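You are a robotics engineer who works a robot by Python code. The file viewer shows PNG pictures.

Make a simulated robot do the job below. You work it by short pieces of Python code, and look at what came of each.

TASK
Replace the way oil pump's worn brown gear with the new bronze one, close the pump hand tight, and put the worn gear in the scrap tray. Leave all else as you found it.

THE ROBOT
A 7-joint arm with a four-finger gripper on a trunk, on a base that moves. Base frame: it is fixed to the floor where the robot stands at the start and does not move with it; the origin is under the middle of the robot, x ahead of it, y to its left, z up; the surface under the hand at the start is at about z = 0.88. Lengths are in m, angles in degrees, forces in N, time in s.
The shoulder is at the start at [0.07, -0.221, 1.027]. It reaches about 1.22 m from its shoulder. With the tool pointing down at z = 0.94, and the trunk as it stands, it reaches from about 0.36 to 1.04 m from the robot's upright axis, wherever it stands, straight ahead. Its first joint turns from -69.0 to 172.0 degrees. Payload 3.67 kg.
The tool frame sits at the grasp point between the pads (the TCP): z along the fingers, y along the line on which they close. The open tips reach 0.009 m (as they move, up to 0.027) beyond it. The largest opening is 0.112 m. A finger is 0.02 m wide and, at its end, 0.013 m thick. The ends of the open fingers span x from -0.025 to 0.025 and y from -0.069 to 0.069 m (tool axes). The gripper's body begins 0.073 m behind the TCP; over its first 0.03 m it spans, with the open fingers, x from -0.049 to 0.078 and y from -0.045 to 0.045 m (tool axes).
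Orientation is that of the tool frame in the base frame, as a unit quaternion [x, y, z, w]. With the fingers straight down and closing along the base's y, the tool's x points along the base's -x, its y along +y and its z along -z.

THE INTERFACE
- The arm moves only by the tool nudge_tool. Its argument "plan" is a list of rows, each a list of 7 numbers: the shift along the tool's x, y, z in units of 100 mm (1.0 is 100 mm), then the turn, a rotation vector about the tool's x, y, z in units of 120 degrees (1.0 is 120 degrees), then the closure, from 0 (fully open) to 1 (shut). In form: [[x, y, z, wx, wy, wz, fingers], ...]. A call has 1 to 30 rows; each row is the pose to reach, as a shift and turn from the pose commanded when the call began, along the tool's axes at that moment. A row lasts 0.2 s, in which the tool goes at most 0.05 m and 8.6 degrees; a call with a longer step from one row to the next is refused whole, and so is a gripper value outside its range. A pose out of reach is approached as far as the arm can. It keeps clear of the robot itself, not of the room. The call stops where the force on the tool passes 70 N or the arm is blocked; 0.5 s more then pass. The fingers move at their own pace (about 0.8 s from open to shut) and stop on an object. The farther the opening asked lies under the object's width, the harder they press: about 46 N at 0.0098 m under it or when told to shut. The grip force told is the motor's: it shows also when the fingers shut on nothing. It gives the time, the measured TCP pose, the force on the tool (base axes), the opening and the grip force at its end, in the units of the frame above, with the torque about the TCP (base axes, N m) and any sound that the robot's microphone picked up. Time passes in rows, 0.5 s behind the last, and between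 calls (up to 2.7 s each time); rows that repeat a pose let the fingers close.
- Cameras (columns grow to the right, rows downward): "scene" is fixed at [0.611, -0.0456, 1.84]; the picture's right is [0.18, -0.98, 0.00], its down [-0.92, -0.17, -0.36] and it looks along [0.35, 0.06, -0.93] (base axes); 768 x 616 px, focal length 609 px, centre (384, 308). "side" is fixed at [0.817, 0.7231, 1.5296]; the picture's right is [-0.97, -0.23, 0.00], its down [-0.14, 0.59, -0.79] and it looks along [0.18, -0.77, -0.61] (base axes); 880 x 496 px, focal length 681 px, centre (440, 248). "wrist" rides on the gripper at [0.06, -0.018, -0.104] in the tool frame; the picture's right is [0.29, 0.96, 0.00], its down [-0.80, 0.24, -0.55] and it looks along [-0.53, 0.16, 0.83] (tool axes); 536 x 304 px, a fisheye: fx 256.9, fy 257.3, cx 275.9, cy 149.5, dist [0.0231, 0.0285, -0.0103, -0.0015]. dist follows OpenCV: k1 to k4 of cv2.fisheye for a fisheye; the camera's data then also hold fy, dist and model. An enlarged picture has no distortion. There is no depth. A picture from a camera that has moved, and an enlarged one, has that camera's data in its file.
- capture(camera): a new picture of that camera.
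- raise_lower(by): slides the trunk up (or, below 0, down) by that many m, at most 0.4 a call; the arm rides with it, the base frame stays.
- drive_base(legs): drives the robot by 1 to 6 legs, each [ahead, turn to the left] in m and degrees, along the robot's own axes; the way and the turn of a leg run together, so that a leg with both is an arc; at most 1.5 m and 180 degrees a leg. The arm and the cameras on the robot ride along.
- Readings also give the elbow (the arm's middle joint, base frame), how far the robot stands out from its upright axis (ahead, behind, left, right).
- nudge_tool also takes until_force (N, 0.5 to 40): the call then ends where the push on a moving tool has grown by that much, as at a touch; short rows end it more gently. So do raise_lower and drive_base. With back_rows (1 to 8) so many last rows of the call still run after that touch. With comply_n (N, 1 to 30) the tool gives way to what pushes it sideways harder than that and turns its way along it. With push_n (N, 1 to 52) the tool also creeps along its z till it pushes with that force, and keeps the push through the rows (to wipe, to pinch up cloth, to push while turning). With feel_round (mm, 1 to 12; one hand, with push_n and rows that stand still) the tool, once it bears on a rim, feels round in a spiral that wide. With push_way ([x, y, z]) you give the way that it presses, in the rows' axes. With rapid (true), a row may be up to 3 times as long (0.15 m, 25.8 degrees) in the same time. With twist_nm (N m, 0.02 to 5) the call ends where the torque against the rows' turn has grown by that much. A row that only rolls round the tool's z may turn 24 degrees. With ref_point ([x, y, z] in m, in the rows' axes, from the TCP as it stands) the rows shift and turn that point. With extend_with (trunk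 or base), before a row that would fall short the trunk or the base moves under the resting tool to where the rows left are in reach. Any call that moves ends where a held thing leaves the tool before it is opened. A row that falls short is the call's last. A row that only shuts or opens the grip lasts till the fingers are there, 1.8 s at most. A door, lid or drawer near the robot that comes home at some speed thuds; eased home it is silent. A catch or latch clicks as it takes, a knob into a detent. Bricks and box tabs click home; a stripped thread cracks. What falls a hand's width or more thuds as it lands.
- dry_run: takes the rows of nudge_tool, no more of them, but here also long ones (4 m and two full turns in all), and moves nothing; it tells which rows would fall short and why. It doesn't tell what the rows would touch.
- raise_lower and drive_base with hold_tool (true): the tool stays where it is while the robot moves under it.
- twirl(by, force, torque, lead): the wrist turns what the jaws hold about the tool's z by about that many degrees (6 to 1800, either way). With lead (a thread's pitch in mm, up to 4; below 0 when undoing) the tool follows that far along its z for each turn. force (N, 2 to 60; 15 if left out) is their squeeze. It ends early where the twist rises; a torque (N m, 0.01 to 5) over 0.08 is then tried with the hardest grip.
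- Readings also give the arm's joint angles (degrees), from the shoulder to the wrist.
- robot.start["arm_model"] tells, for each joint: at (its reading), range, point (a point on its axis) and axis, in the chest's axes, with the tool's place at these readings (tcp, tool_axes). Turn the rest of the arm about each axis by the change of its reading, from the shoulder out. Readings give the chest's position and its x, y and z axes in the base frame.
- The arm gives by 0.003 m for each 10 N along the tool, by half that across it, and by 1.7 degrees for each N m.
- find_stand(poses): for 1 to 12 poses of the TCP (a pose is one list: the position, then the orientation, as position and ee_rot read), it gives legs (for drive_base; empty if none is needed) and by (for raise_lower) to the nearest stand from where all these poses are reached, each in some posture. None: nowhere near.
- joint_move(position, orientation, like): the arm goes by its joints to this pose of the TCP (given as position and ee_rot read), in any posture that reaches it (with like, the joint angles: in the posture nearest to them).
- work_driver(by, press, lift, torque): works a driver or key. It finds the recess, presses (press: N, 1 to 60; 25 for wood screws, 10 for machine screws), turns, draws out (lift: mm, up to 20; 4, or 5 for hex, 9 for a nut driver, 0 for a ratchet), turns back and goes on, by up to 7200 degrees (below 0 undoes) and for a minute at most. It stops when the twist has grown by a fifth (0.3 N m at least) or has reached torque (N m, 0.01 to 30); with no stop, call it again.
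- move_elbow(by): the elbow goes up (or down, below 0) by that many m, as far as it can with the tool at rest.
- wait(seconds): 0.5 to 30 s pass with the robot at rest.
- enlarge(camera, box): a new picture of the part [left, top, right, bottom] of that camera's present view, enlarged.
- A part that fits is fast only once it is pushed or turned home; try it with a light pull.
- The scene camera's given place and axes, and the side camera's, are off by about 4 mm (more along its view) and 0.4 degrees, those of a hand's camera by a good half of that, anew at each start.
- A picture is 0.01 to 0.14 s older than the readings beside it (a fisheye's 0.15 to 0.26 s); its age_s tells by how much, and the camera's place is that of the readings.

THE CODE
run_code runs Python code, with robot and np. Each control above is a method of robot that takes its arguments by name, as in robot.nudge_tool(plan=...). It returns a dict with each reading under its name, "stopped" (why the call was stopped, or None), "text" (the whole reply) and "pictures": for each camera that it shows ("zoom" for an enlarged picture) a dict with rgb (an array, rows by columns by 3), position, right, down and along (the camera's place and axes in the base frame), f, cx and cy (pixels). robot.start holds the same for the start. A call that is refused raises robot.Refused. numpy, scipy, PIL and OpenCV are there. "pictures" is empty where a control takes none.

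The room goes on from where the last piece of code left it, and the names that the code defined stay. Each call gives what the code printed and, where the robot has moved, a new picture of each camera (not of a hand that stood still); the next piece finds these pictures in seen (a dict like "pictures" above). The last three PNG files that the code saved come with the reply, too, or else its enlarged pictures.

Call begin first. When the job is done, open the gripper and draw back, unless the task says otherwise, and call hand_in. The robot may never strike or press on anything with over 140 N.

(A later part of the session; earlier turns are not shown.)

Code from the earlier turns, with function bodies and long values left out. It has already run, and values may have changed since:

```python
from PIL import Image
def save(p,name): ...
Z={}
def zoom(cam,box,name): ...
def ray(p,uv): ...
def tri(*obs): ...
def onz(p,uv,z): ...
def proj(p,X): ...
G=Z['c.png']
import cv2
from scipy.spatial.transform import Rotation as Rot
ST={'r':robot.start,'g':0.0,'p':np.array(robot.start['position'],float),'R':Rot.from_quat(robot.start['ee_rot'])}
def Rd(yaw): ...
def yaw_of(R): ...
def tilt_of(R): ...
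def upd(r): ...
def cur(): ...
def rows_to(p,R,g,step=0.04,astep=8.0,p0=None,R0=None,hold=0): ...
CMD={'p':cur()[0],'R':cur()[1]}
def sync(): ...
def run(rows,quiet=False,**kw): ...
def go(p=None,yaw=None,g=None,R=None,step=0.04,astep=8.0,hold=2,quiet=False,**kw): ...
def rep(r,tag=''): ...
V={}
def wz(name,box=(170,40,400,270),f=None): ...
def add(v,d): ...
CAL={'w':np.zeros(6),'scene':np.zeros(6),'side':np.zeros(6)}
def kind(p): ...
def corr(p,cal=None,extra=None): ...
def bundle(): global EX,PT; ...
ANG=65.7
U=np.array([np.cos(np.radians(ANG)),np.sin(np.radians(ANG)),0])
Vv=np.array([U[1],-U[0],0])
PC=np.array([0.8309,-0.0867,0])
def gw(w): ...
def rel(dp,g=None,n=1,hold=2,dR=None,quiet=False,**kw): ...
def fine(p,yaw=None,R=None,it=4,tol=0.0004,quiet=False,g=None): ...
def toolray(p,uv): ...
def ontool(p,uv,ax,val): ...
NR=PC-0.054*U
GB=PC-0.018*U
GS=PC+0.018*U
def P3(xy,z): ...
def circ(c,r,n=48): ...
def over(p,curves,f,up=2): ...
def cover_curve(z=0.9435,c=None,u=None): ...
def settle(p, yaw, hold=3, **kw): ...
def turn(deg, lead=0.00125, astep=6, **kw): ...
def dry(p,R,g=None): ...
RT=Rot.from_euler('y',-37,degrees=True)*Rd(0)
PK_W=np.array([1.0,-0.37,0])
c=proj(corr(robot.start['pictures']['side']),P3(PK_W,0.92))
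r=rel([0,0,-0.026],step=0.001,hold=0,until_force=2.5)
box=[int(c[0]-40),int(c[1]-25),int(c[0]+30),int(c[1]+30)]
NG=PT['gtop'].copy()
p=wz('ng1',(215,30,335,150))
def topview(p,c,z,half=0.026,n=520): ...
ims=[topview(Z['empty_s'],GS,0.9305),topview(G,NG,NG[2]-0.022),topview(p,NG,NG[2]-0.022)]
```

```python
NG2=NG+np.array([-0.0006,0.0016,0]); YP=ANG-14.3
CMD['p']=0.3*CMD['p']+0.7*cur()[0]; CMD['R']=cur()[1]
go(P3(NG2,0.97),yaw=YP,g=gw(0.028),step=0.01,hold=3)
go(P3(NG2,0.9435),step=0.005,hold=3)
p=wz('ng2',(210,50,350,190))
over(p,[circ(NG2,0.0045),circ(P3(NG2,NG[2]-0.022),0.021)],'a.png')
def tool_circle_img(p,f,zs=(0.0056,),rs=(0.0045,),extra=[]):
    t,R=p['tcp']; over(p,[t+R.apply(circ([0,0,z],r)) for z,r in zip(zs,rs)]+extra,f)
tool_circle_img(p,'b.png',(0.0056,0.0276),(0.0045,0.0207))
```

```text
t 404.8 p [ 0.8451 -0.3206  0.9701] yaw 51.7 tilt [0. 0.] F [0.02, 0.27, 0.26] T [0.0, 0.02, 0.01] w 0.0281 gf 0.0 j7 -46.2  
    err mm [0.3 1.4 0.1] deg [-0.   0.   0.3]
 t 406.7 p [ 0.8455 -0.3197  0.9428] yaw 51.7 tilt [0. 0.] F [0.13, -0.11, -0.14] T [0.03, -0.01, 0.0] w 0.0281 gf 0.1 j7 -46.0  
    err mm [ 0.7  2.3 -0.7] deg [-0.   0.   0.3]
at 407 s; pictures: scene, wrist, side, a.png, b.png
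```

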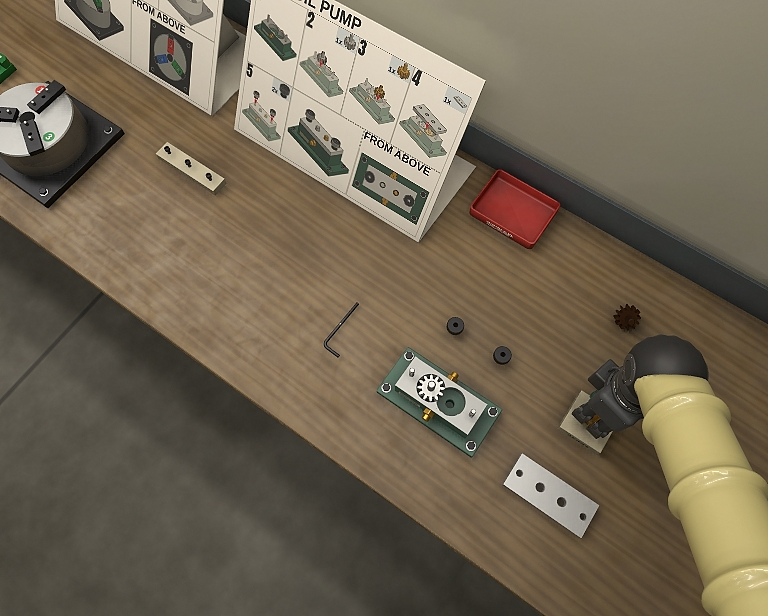

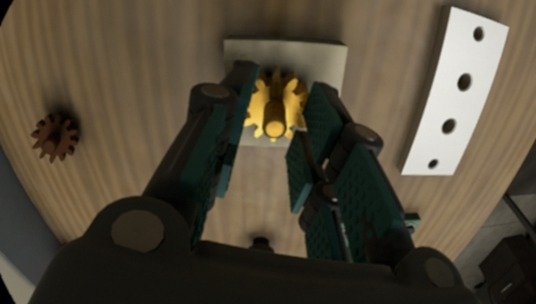

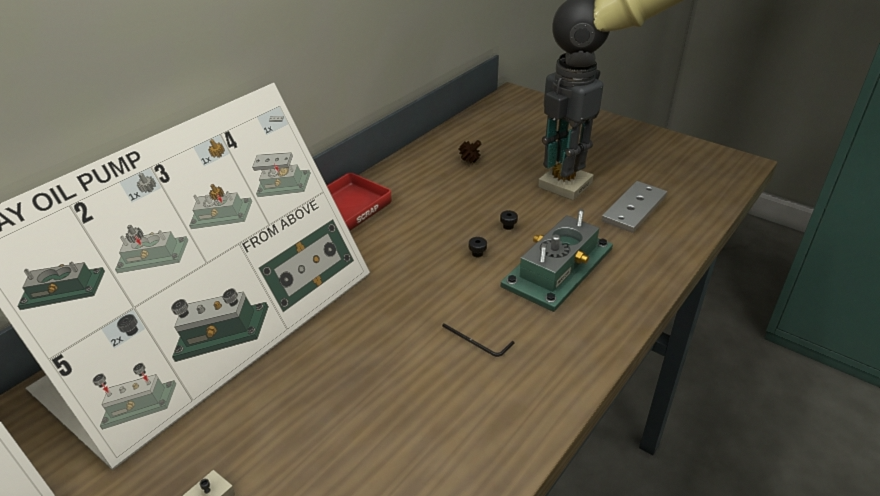

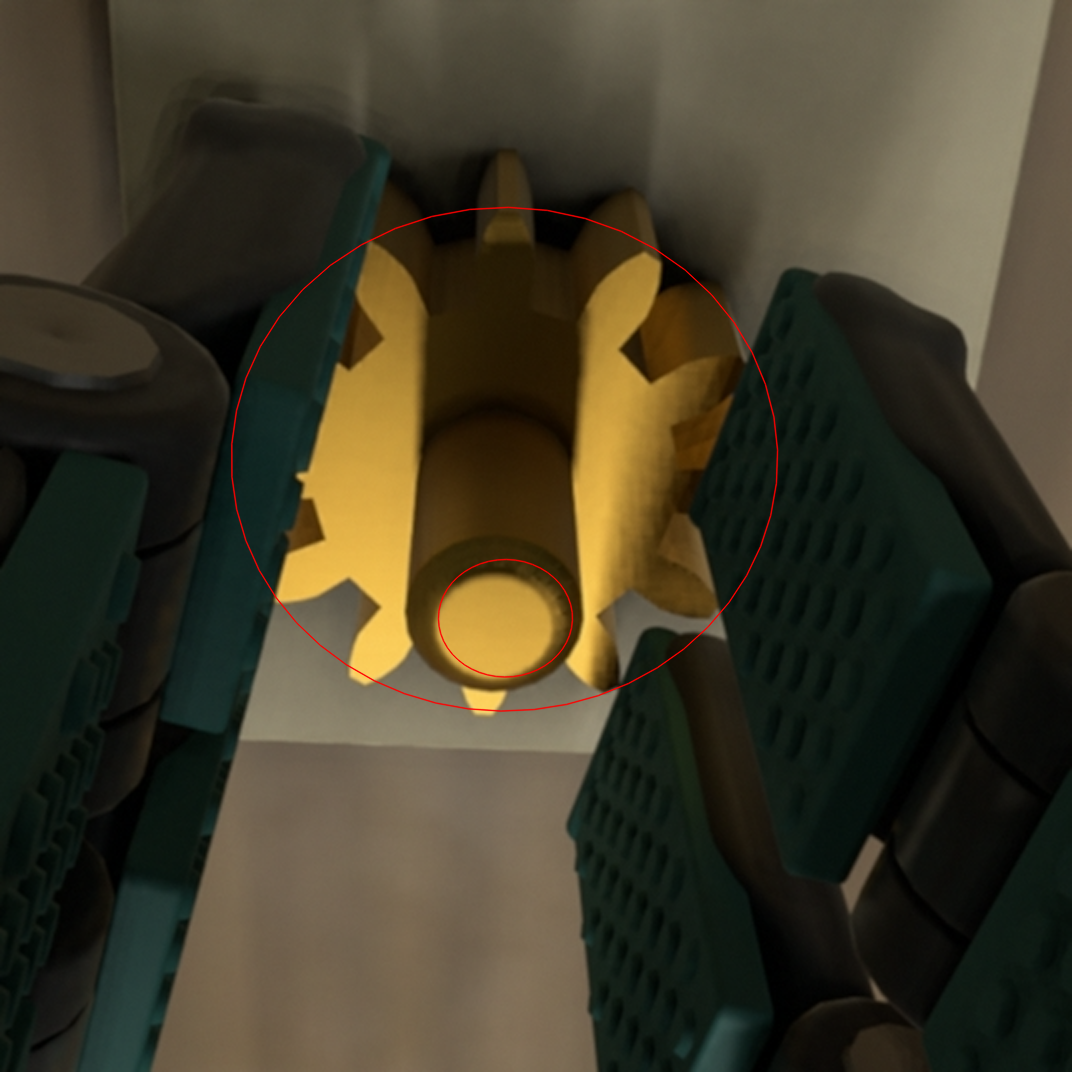

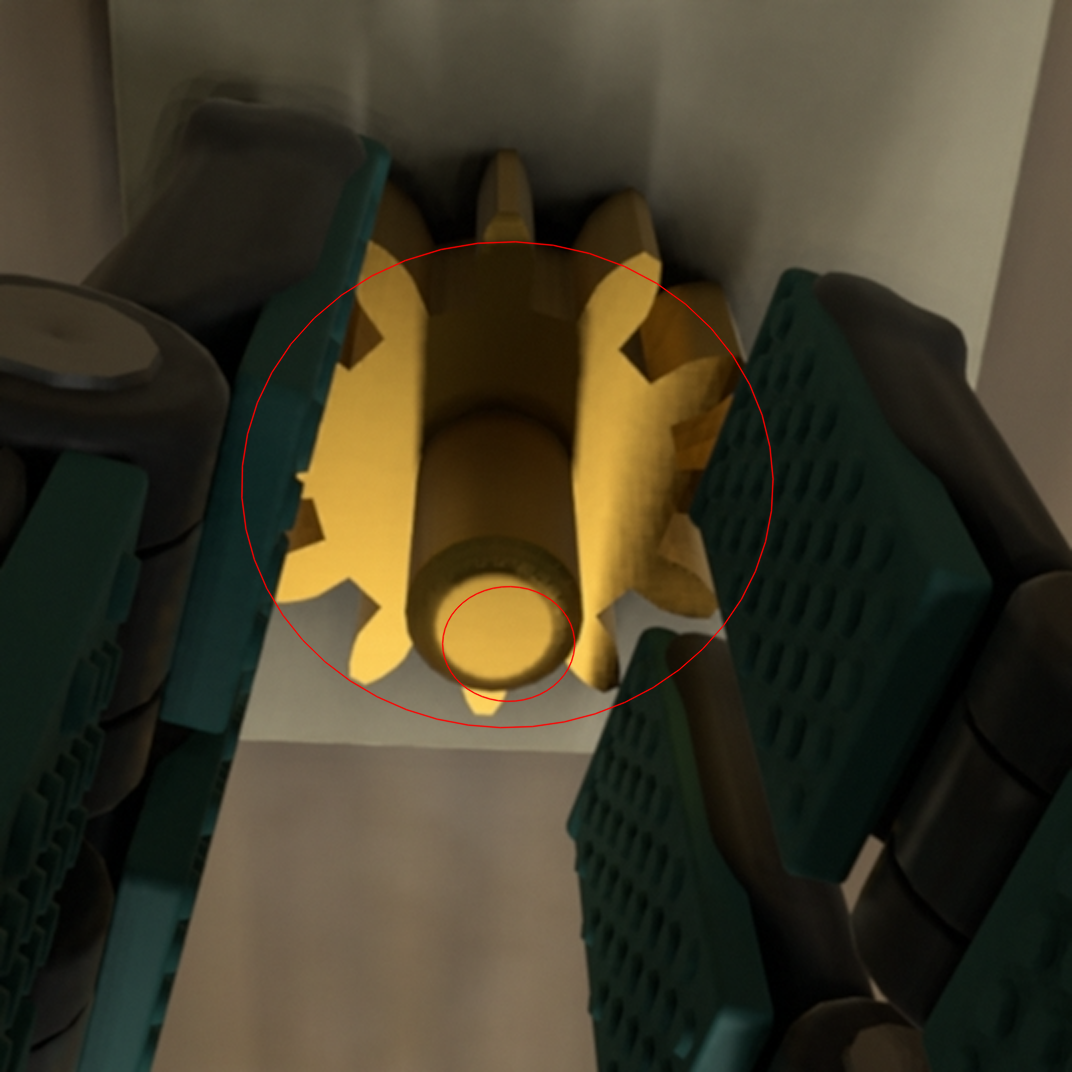

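```python
e=ontool(V['ng2'],(495/2-0.25,626/2-0.25),2,0.0052); print(e*1000)
rel(CMD['R'].apply([e[0],e[1],0]),g=gw(0.018),hold=3)
p=wz('ng3',(210,50,350,190)); tool_circle_img(p,'a.png',(0.0052,0.0272),(0.0045,0.0207))
for w in [0.012,0.008,0.005]:
    rel([0,0,0],g=gw(w),hold=4)
p=wz('ng4',(210,50,350,190)); tool_circle_img(p,'b.png',(0.0052,0.0272),(0.0045,0.0207))
zoom('side',[525,135,605,205],'c.png')
```

```text
[ 1.3508 -1.3345  5.2   ]
 t 407.6 p [ 0.8445 -0.3226  0.943 ] yaw 51.7 tilt [0. 0.] F [0.07, 0.19, -0.24] T [-0.03, 0.01, 0.02] w 0.0179 gf 0.1 j7 -46.1  
    err mm [-0.5  1.3 -0.5] deg [-0.   0.   0.3]
 t 409.0 p [ 0.8448 -0.3229  0.9435] yaw 51.7 tilt [0.1 0.2] F [0.13, -0.09, -0.03] T [0.01, -0.01, -0.01] w 0.012 gf 0.1 j7 -46.2  
    err mm [-0.2  1.   0. ] deg [ 0.15 -0.05  0.3 ]
 t 410.4 p [ 0.8442 -0.3224  0.9434] yaw 51.7 tilt [-0.1  0.2] F [-1.94, -0.28, 0.79] T [0.01, 0.05, 0.02] w 0.0081 gf 1.1 j7 -46.1  
    err mm [-0.8  1.5 -0.1] deg [0.21 0.1  0.3 ]
 t 412.0 p [ 0.8448 -0.3226  0.9413] yaw 51.7 tilt [0.  0.3] F [-3.04, -0.29, 0.11] T [-0.1, 0.13, -0.02] w 0.0056 gf 3.7 j7 -46.2  
    err mm [-0.2  1.3 -2.2] deg [ 0.26 -0.    0.3 ]
at 412 s; pictures: scene, wrist, side, a.png, b.png, c.png
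```

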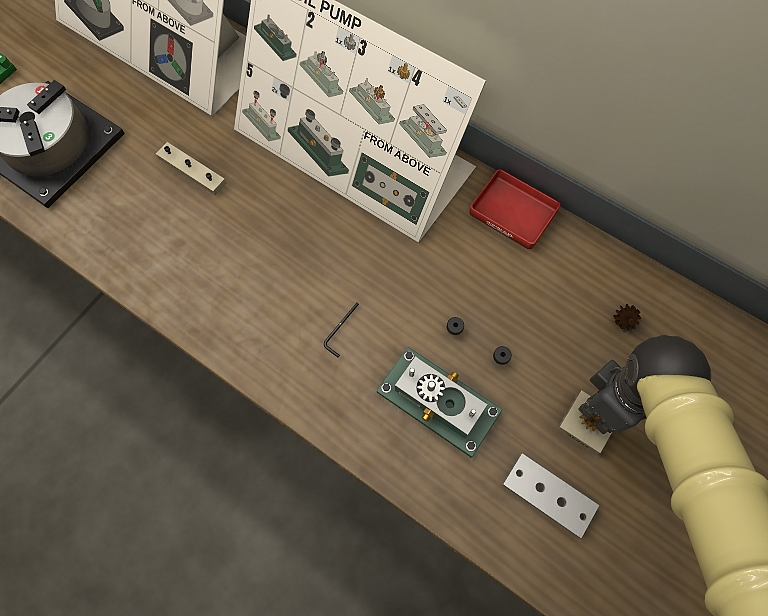

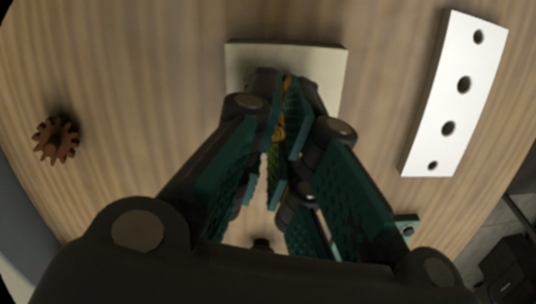

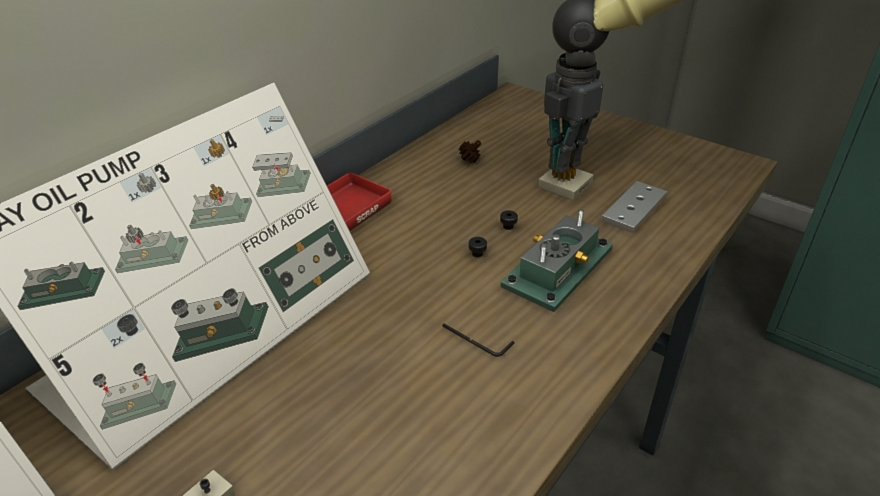

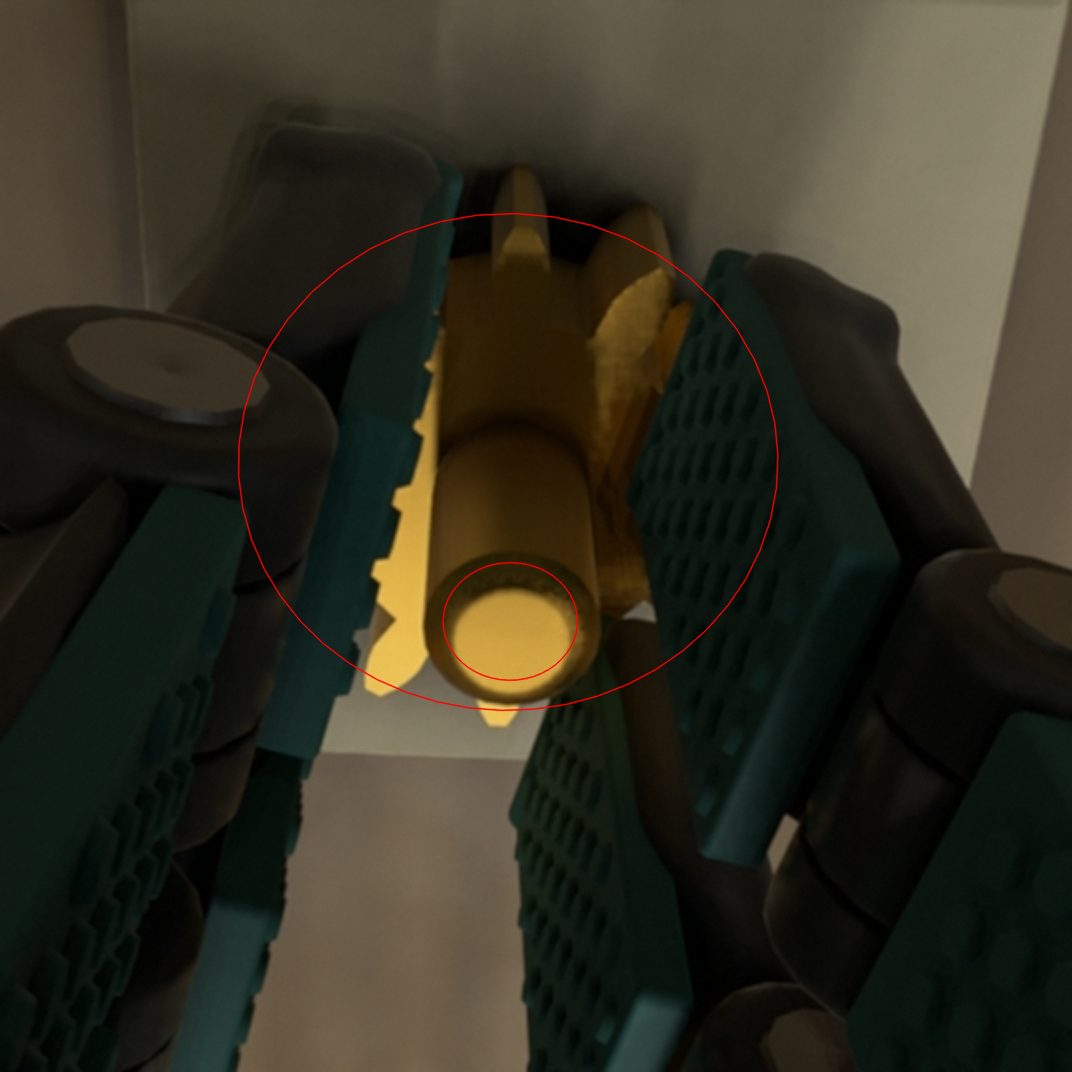

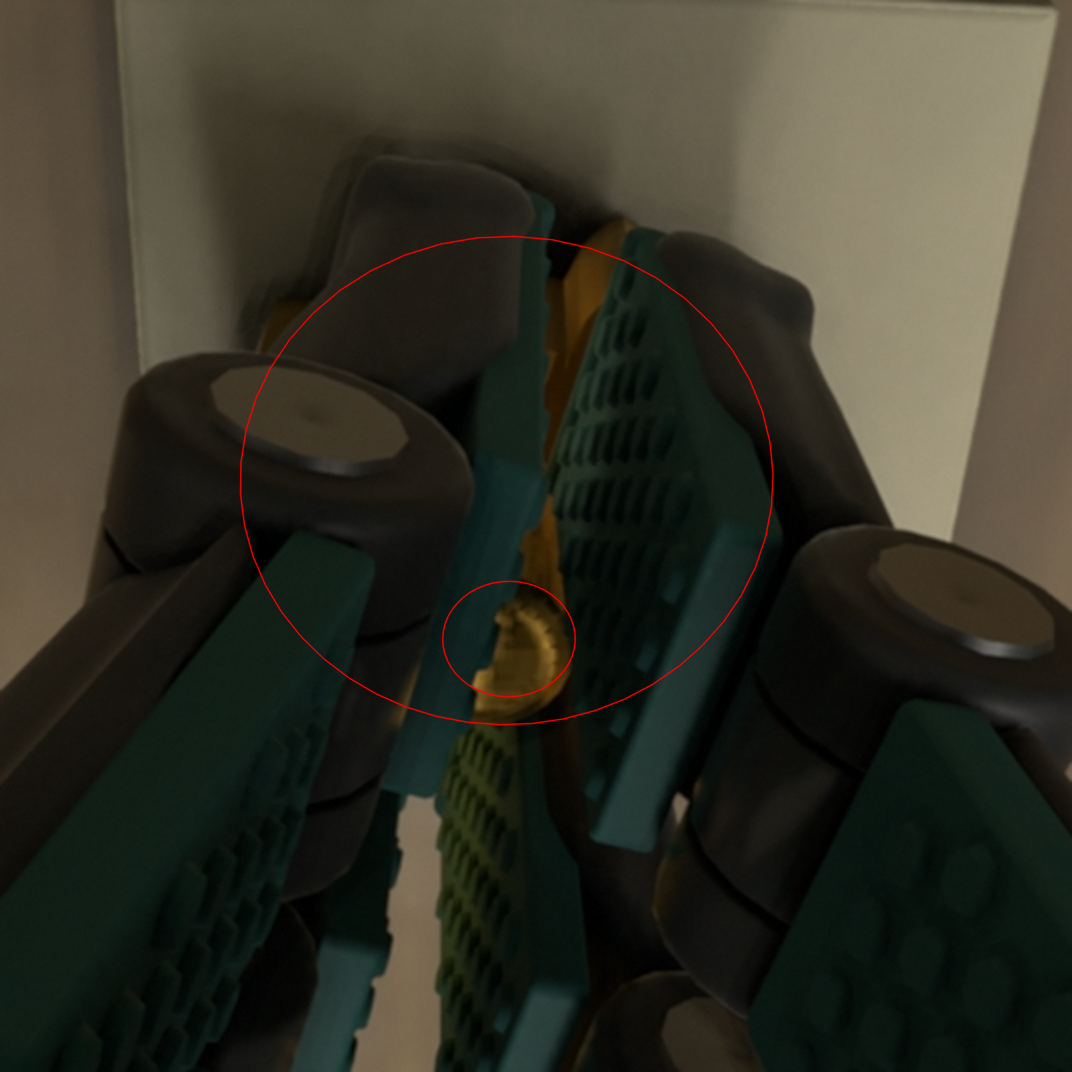

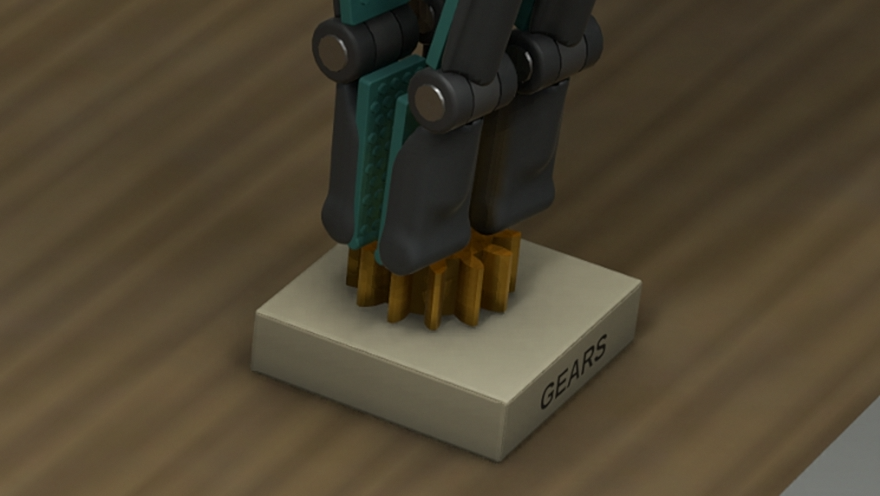

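```python
rel_cam=[]
for k,p in V.items():
    if 'tcp' in p:
        t,R=p['tcp']; rel_cam.append(R.inv().apply(p['position']-t)*1000)
rel_cam=np.array(rel_cam); print(rel_cam.mean(0),rel_cam.std(0))
rel([-0.0006,0,0],hold=3)
rel([0,0,0],g=gw(0.001),hold=5)
r=rel([0,0,0.008],step=0.001,hold=0,until_force=6)
zoom('side',[525,135,605,205],'a.png')
if not r['stopped']:
    r=rel([0,0,0.014],step=0.001,hold=0,until_force=6)
    zoom('side',[525,125,605,205],'b.png')
```

```text
[  60.5676  -19.0011 -103.0391] [0.9018 0.8092 0.973 ]
 t 412.9 p [ 0.8445 -0.3222  0.9413] yaw 51.6 tilt [0.1 0.3] F [-1.59, -1.19, 0.16] T [-0.08, 0.06, -0.02] w 0.0056 gf 3.7 j7 -46.1  
    err mm [ 0.1  1.7 -2.2] deg [ 0.31 -0.11  0.19]
 t 414.9 p [ 0.8437 -0.3238  0.9416] yaw 51.7 tilt [-0.1  0.2] F [-1.07, -1.52, 0.1] T [-0.14, 0.03, 0.03] w 0.0045 gf 44.4 j7 -46.1  
    err mm [-0.7  0.1 -1.9] deg [0.21 0.1  0.3 ]
 t 417.2 p [ 0.8432 -0.3232  0.9507] yaw 51.7 tilt [0.  0.3] F [-1.7, -0.7, -1.5] T [-0.03, 0.06, 0.0] w 0.0045 gf 44.4 j7 -46.2  
    err mm [-1.2  0.7 -0.8] deg [ 0.26 -0.    0.3 ]
 t 420.5 p [ 0.8444 -0.3222  0.9633] yaw 51.7 tilt [0.  0.3] F [0.0, 0.9, -2.4] T [-0.03, 0.02, -0.03] w 0.0045 gf 44.6 j7 -46.3  
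    err mm [-0.   1.7 -2.2] deg [ 0.26 -0.    0.3 ]
at 421 s; pictures: scene, wrist, side, a.png, b.png
```

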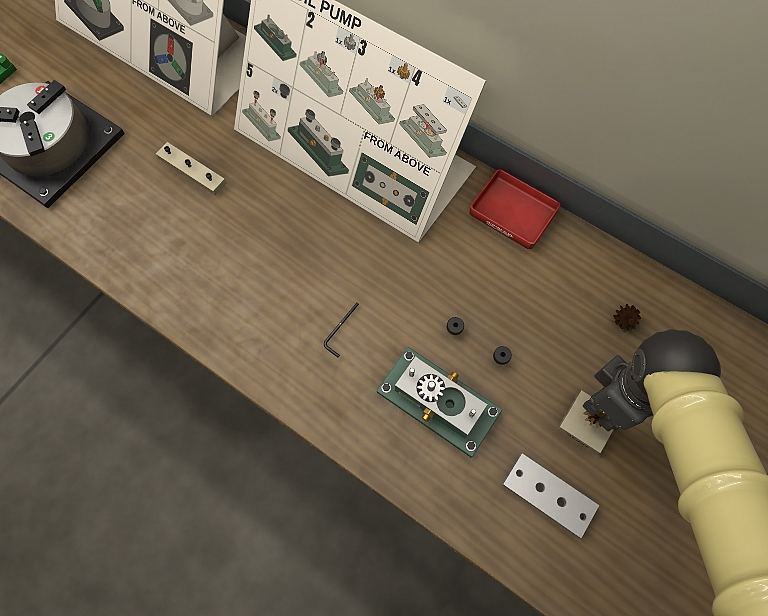

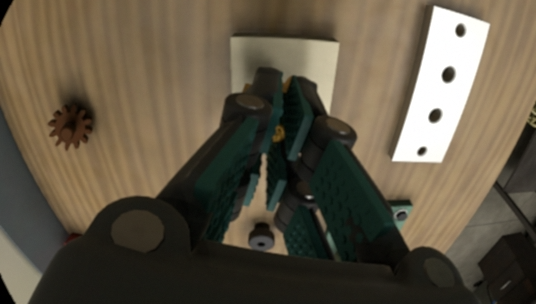

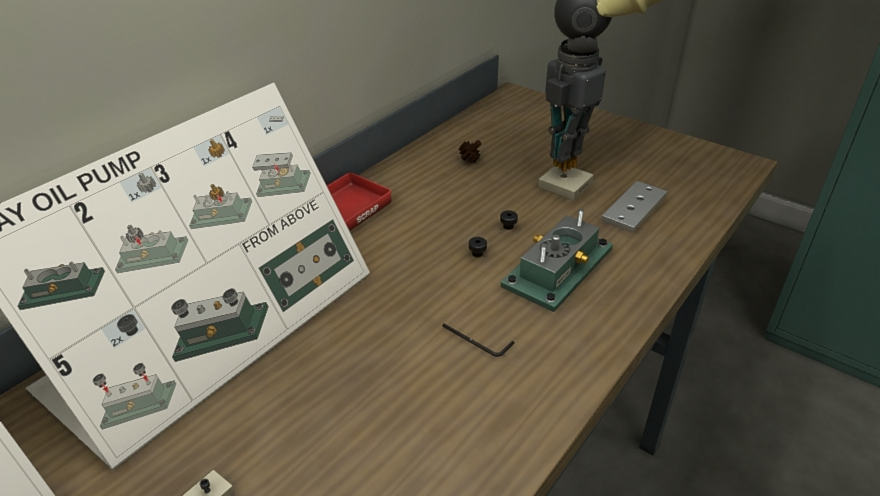

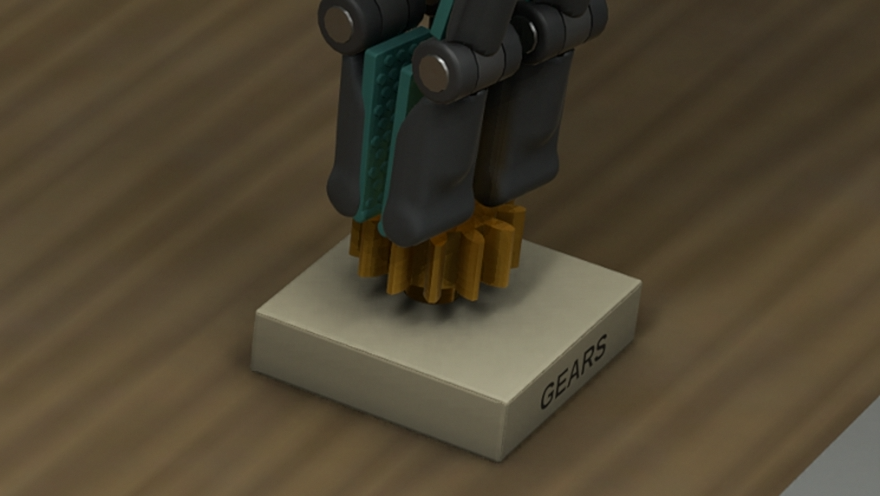

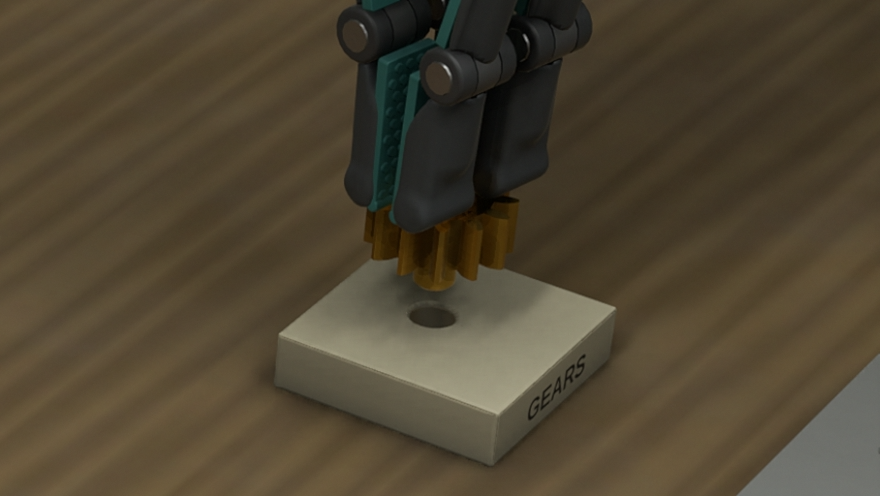

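```python
CAMT=rel_cam.mean(0)/1000
RC=Rot.concatenate([p['tcp'][1].inv()*Rot.from_matrix(np.c_[p['right'],p['down'],p['along']]) for p in V.values() if 'tcp' in p and False] or [Rot.identity()])
def est(p):
    # tool pose from the mean of the TCP reading and the camera's own place
    t,R=p['tcp']; t2=np.array(p['position'])-R.apply(CAMT); return (t+t2)/2,t2
rel([0,0,0.06],step=0.02,quiet=True)
sync()
go(P3(GB,1.02),yaw=ANG,step=0.03,hold=3)
sync()
go(P3(GB,0.995),yaw=ANG,step=0.008,hold=3)
p=wz('i1',(190,30,380,200)); print((est(p)[0]-P3(GB,0.995))*1000,(est(p)[1]-P3(GB,0.995))*1000)
over(p,[circ(P3(NR,0.9595),0.003),cover_curve(0.9315),circ(PT['boltRf'],0.005),circ(P3(GB,0.9315),0.0225)],'a.png')
over(V['g4'],[circ(P3(NR,0.9595),0.003),cover_curve(0.9315),circ(PT['boltRf'],0.005),circ(P3(GB,0.9315),0.0225)],'c.png')
def gear_curve(c,ph,r1=0.0207,r0=0.014):
    L=[]
    for k in range(12):
        for a,r in [(-7,r0),(-6.5,0.018),(-2,r1),(2,r1),(6.5,0.018),(7,r0)]:
            t=np.radians(ph+30*k+a); L.append(np.array(c)+r*np.array([np.cos(t),np.sin(t),0]))
    return np.array(L+[L[0]])
q=zoom('side',[535,200,605,265],'b.png'); t=est(p)[0]
over(q,[gear_curve(t-[0,0,0.0425],19.4),gear_curve(P3(GS,0.9305),7),circ(P3(GB,0.9315),0.0225)],'b.png',up=1)
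```

```text
t 424.3 p [ 0.8233 -0.1019  1.0214] yaw 65.3 tilt [ 0.1 -0.1] F [-0.03, 0.49, -1.71] T [-0.04, 0.02, 0.03] w 0.0045 gf 44.3 j7 -45.5  
    err mm [-0.2  1.2  1.4] deg [-0.1  -0.06 -0.45]
 t 425.7 p [ 0.8251 -0.1025  0.9936] yaw 65.9 tilt [-0.  -0.2] F [-0.2, 0.02, -1.46] T [0.03, 0.01, -0.03] w 0.0045 gf 43.8 j7 -45.7  
    err mm [ 1.6  0.6 -1.4] deg [-0.16  0.03  0.22]
[ 1.2603  0.4872 -1.9087] [ 0.9133  0.3692 -2.4174]
at 426 s; pictures: scene, wrist, side, a.png, c.png, b.png
```

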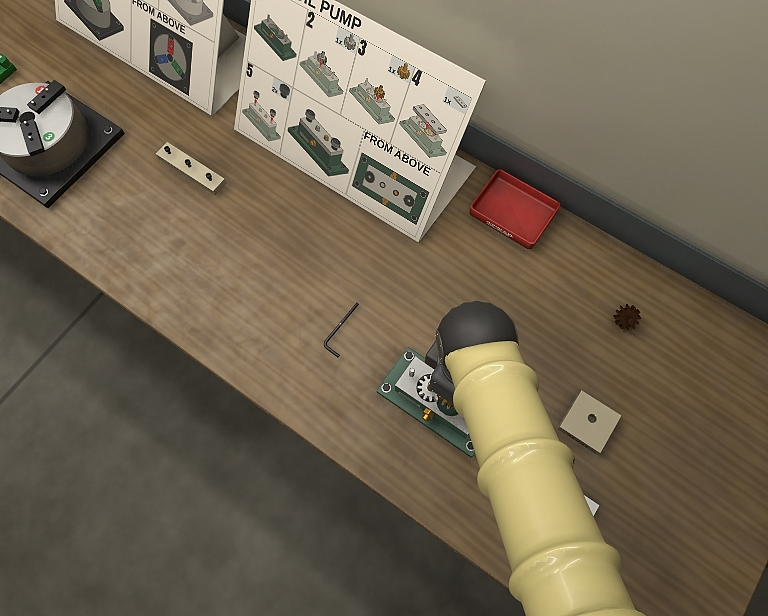

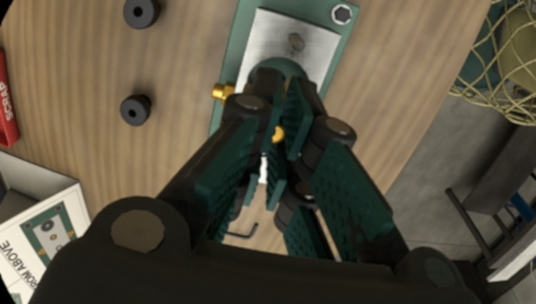

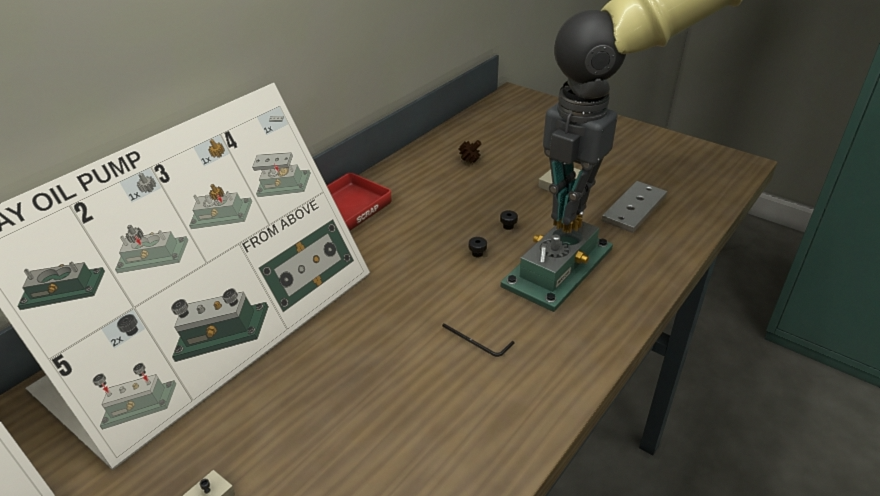

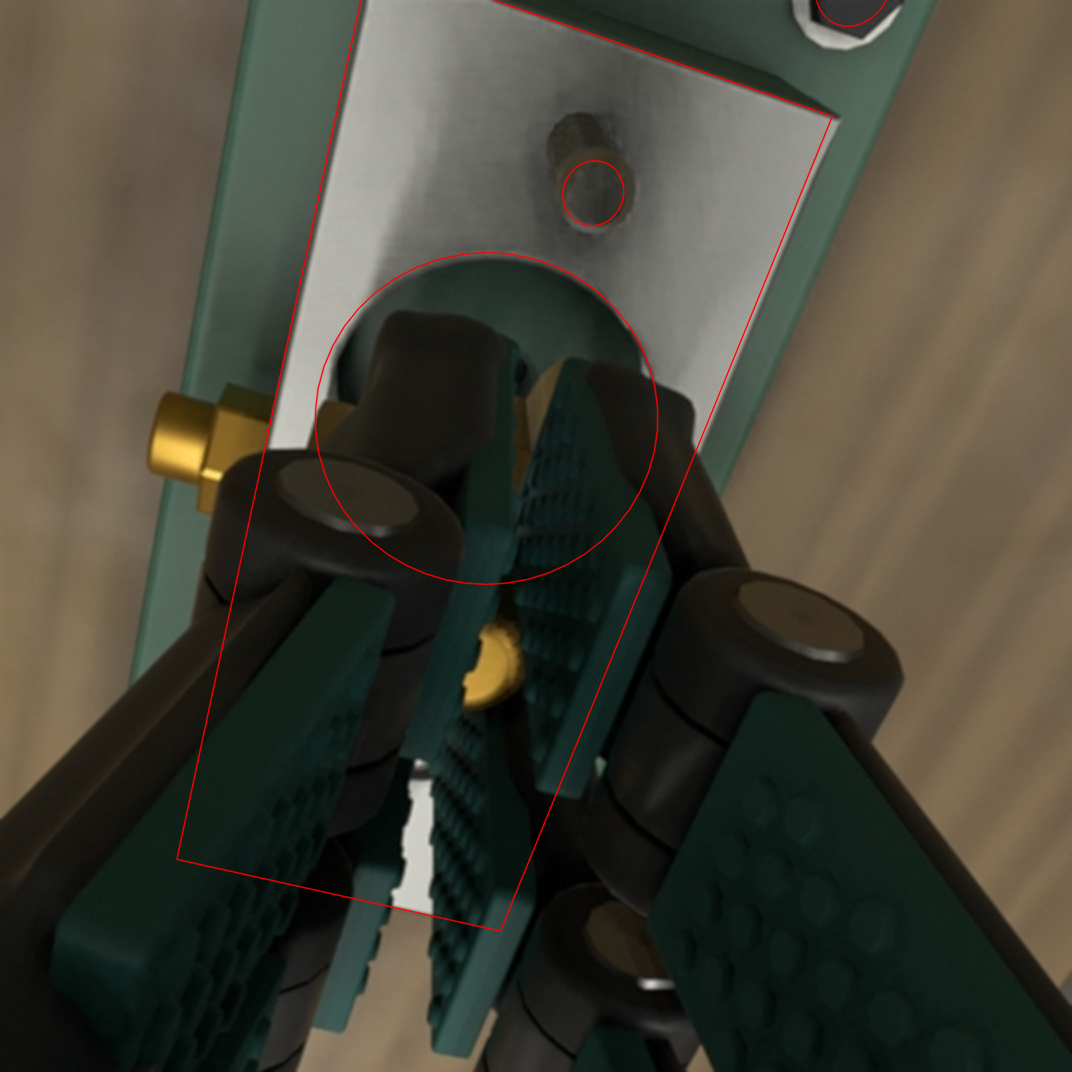

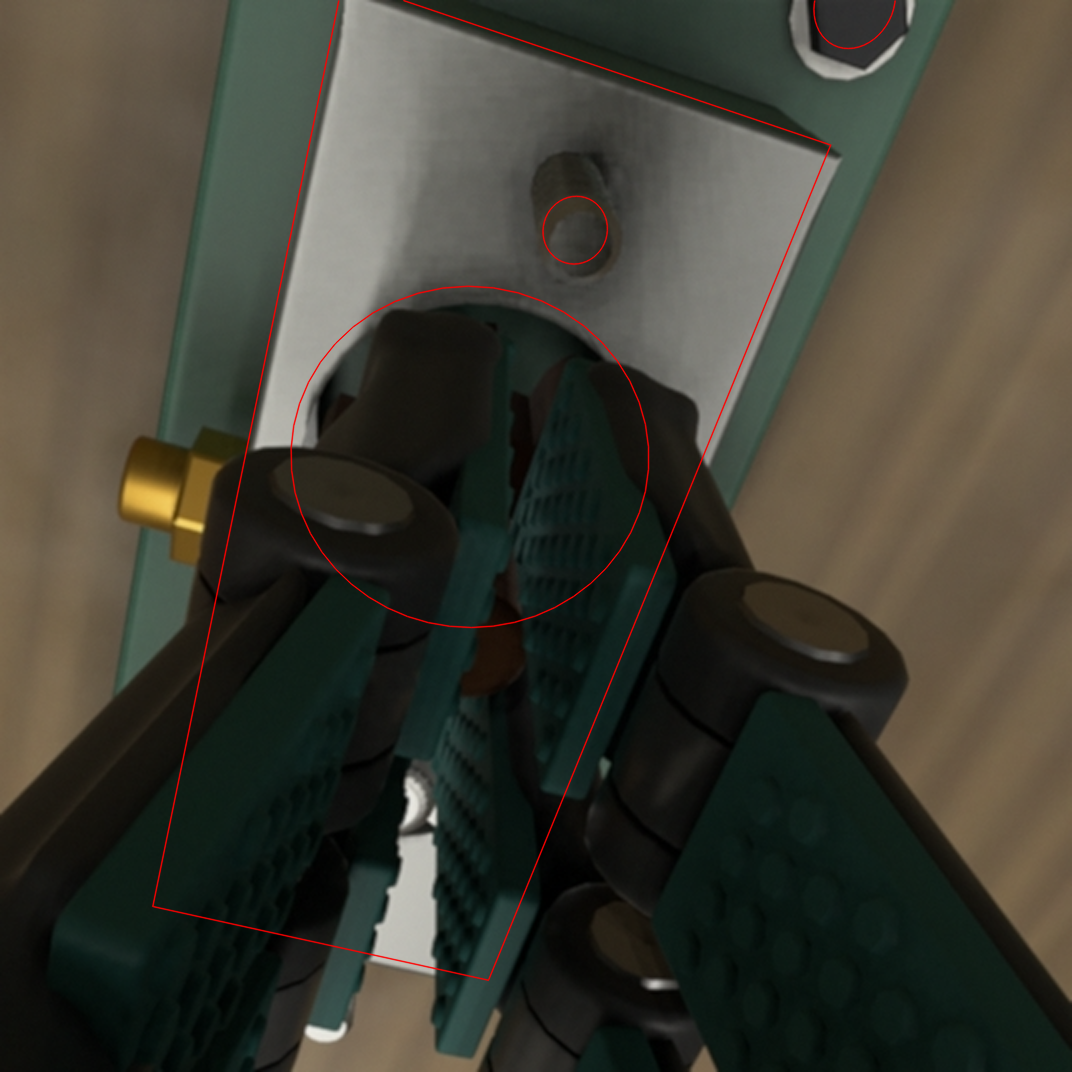

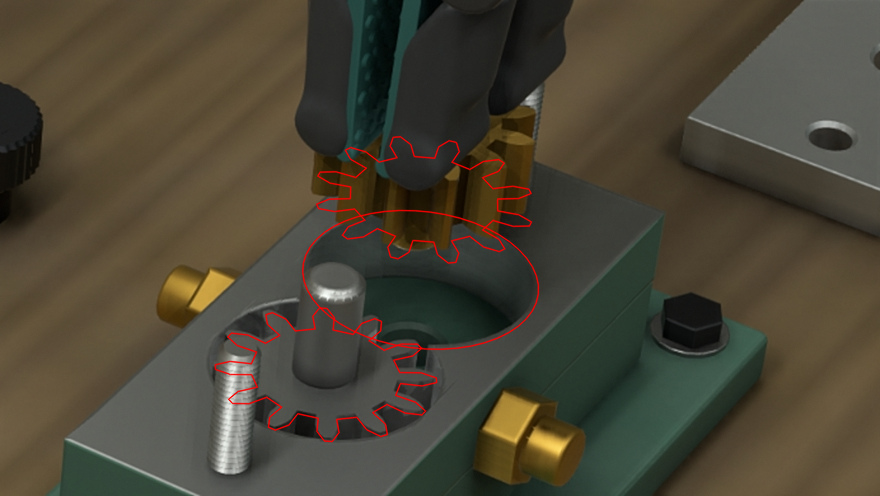

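```python
def locate(p,clicks,up=2,show=True):
    # true tool position from clicked pump points (orientation as read)
    q=corr(p); A=np.zeros((3,3)); b=np.zeros(3)
    for X,uv in clicks:
        o,d=ray(q,(np.array(uv,float)+0.5)/up-0.5); M=np.eye(3)-np.outer(d,d); A+=M; b+=M@X
    cam=np.linalg.solve(A,b); t,R=p['tcp']
    tt=cam-R.apply(CAMT+CAL['w'][:3])
    q2=dict(q); q2['position']=cam
    if show: print('res px',[((proj(q2,X)+0.5)*up-0.5-uv).round(1) for X,uv in clicks])
    return tt
BRf=P3(PC,0.9315)-0.0654*U-0.028*Vv; BRb=P3(PC,0.9315)-0.0654*U+0.028*Vv; STR=P3(NR,0.9595)
rel([-0.0015,-0.0003,-0.0195],step=0.004,hold=3)
p=wz('i2',(190,0,380,190)); print((est(p)[0]-P3(GB,0))*1000,(est(p)[1]-P3(GB,0))*1000)
over(p,[circ(P3(NR,0.9595),0.003),cover_curve(0.9315),circ(PT['boltRf'],0.005),circ(PT['boltRb'],0.005)],'a.png')
q=zoom('side',[545,215,595,260],'c.png'); t=est(p)[0]
over(q,[gear_curve(t-[0,0,0.0395],19.4),gear_curve(P3(GS,0.9305),7),circ(P3(GB,0.9315),0.0225)],'b.png',up=1)
```

```text
t 427.5 p [ 0.8237 -0.1031  0.9739] yaw 65.9 tilt [-0.  -0.2] F [-0.05, 0.13, -1.24] T [0.0, 0.03, -0.02] w 0.0045 gf 44.7 j7 -45.5  
    err mm [ 1.7  0.3 -1.6] deg [-0.16  0.03  0.22]
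[ -0.4897  -0.1628 974.4413] [ -1.1867  -0.3308 974.9826]
at 428 s; pictures: scene, wrist, side, a.png, c.png, b.png
```

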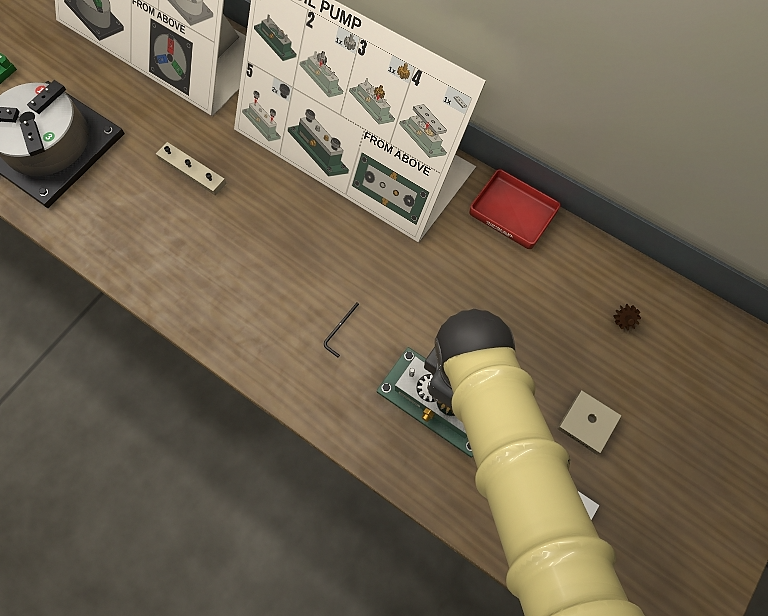

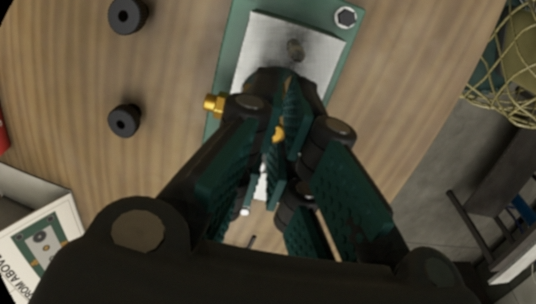

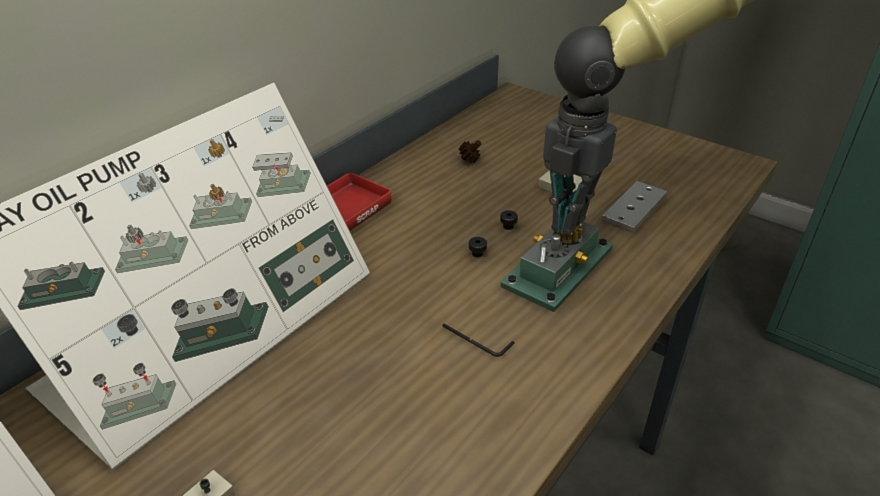

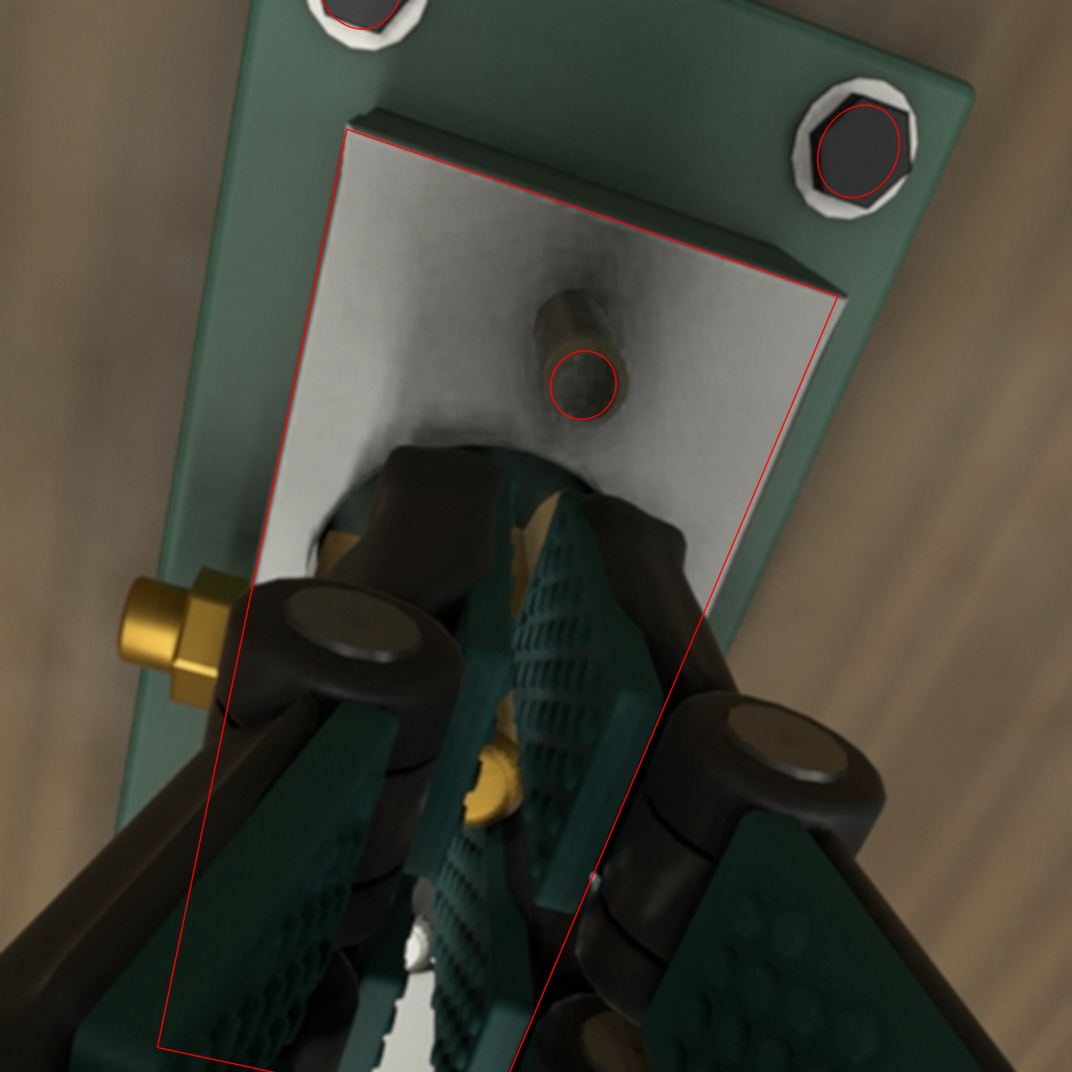

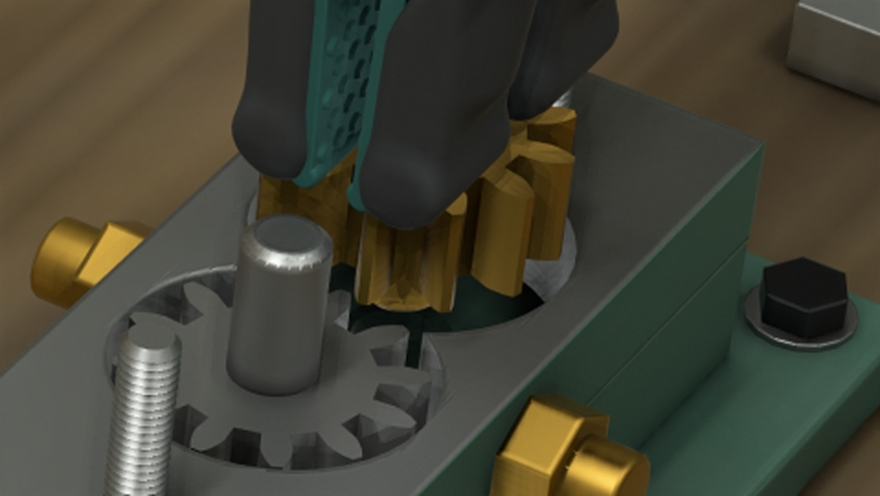

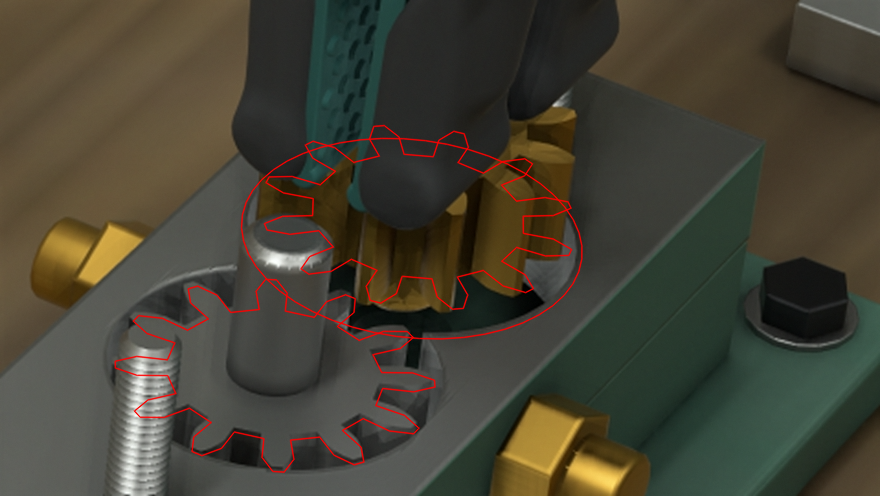

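```python
rel([-0.0007,0,0],dR=Rot.from_euler('z',2.5,degrees=True),hold=2)
r=rel([0,0,-0.010],step=0.0006,hold=0,until_force=4)
zoom('side',[545,215,595,260],'a.png')
if not r['stopped']:
    r=rel([0,0,-0.012],step=0.0006,hold=0,until_force=4)
    zoom('side',[545,215,595,260],'b.png')
```

```text
t 428.2 p [ 0.8232 -0.1025  0.9746] yaw 68.4 tilt [-0.1 -0.1] F [-0.01, 0.25, -1.28] T [0.02, 0.0, -0.01] w 0.0045 gf 44.0 j7 -47.5  
    err mm [ 1.9  0.9 -0.9] deg [-0.06  0.09  0.2 ]
 t 431.9 p [ 0.8233 -0.1027  0.9654] yaw 68.4 tilt [-0.1 -0.1] F [-0.7, -0.1, -1.2] T [-0.01, -0.04, -0.02] w 0.0045 gf 44.5 j7 -47.4  
    err mm [ 2.   0.7 -0.1] deg [-0.06  0.09  0.2 ]
 t 436.9 p [ 0.8225 -0.1025  0.956 ] yaw 68.4 tilt [-0.1 -0.1] F [0.1, -0.1, -1.8] T [0.0, 0.01, 0.0] w 0.0045 gf 44.4 j7 -47.3 STOP stopped in row 21: the force on the tool changed by as much as was asked; the commanded pose now lies on the row's line, as far along as the tool got
    ["stopped in row 21: the force on the tool changed by as much as was asked; the commanded pose now lies on the row's line, as far along as the tool got"]
    err mm [0. 0. 0.] deg [0. 0. 0.]
at 437 s; pictures: scene, wrist, side, a.png, b.png
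```

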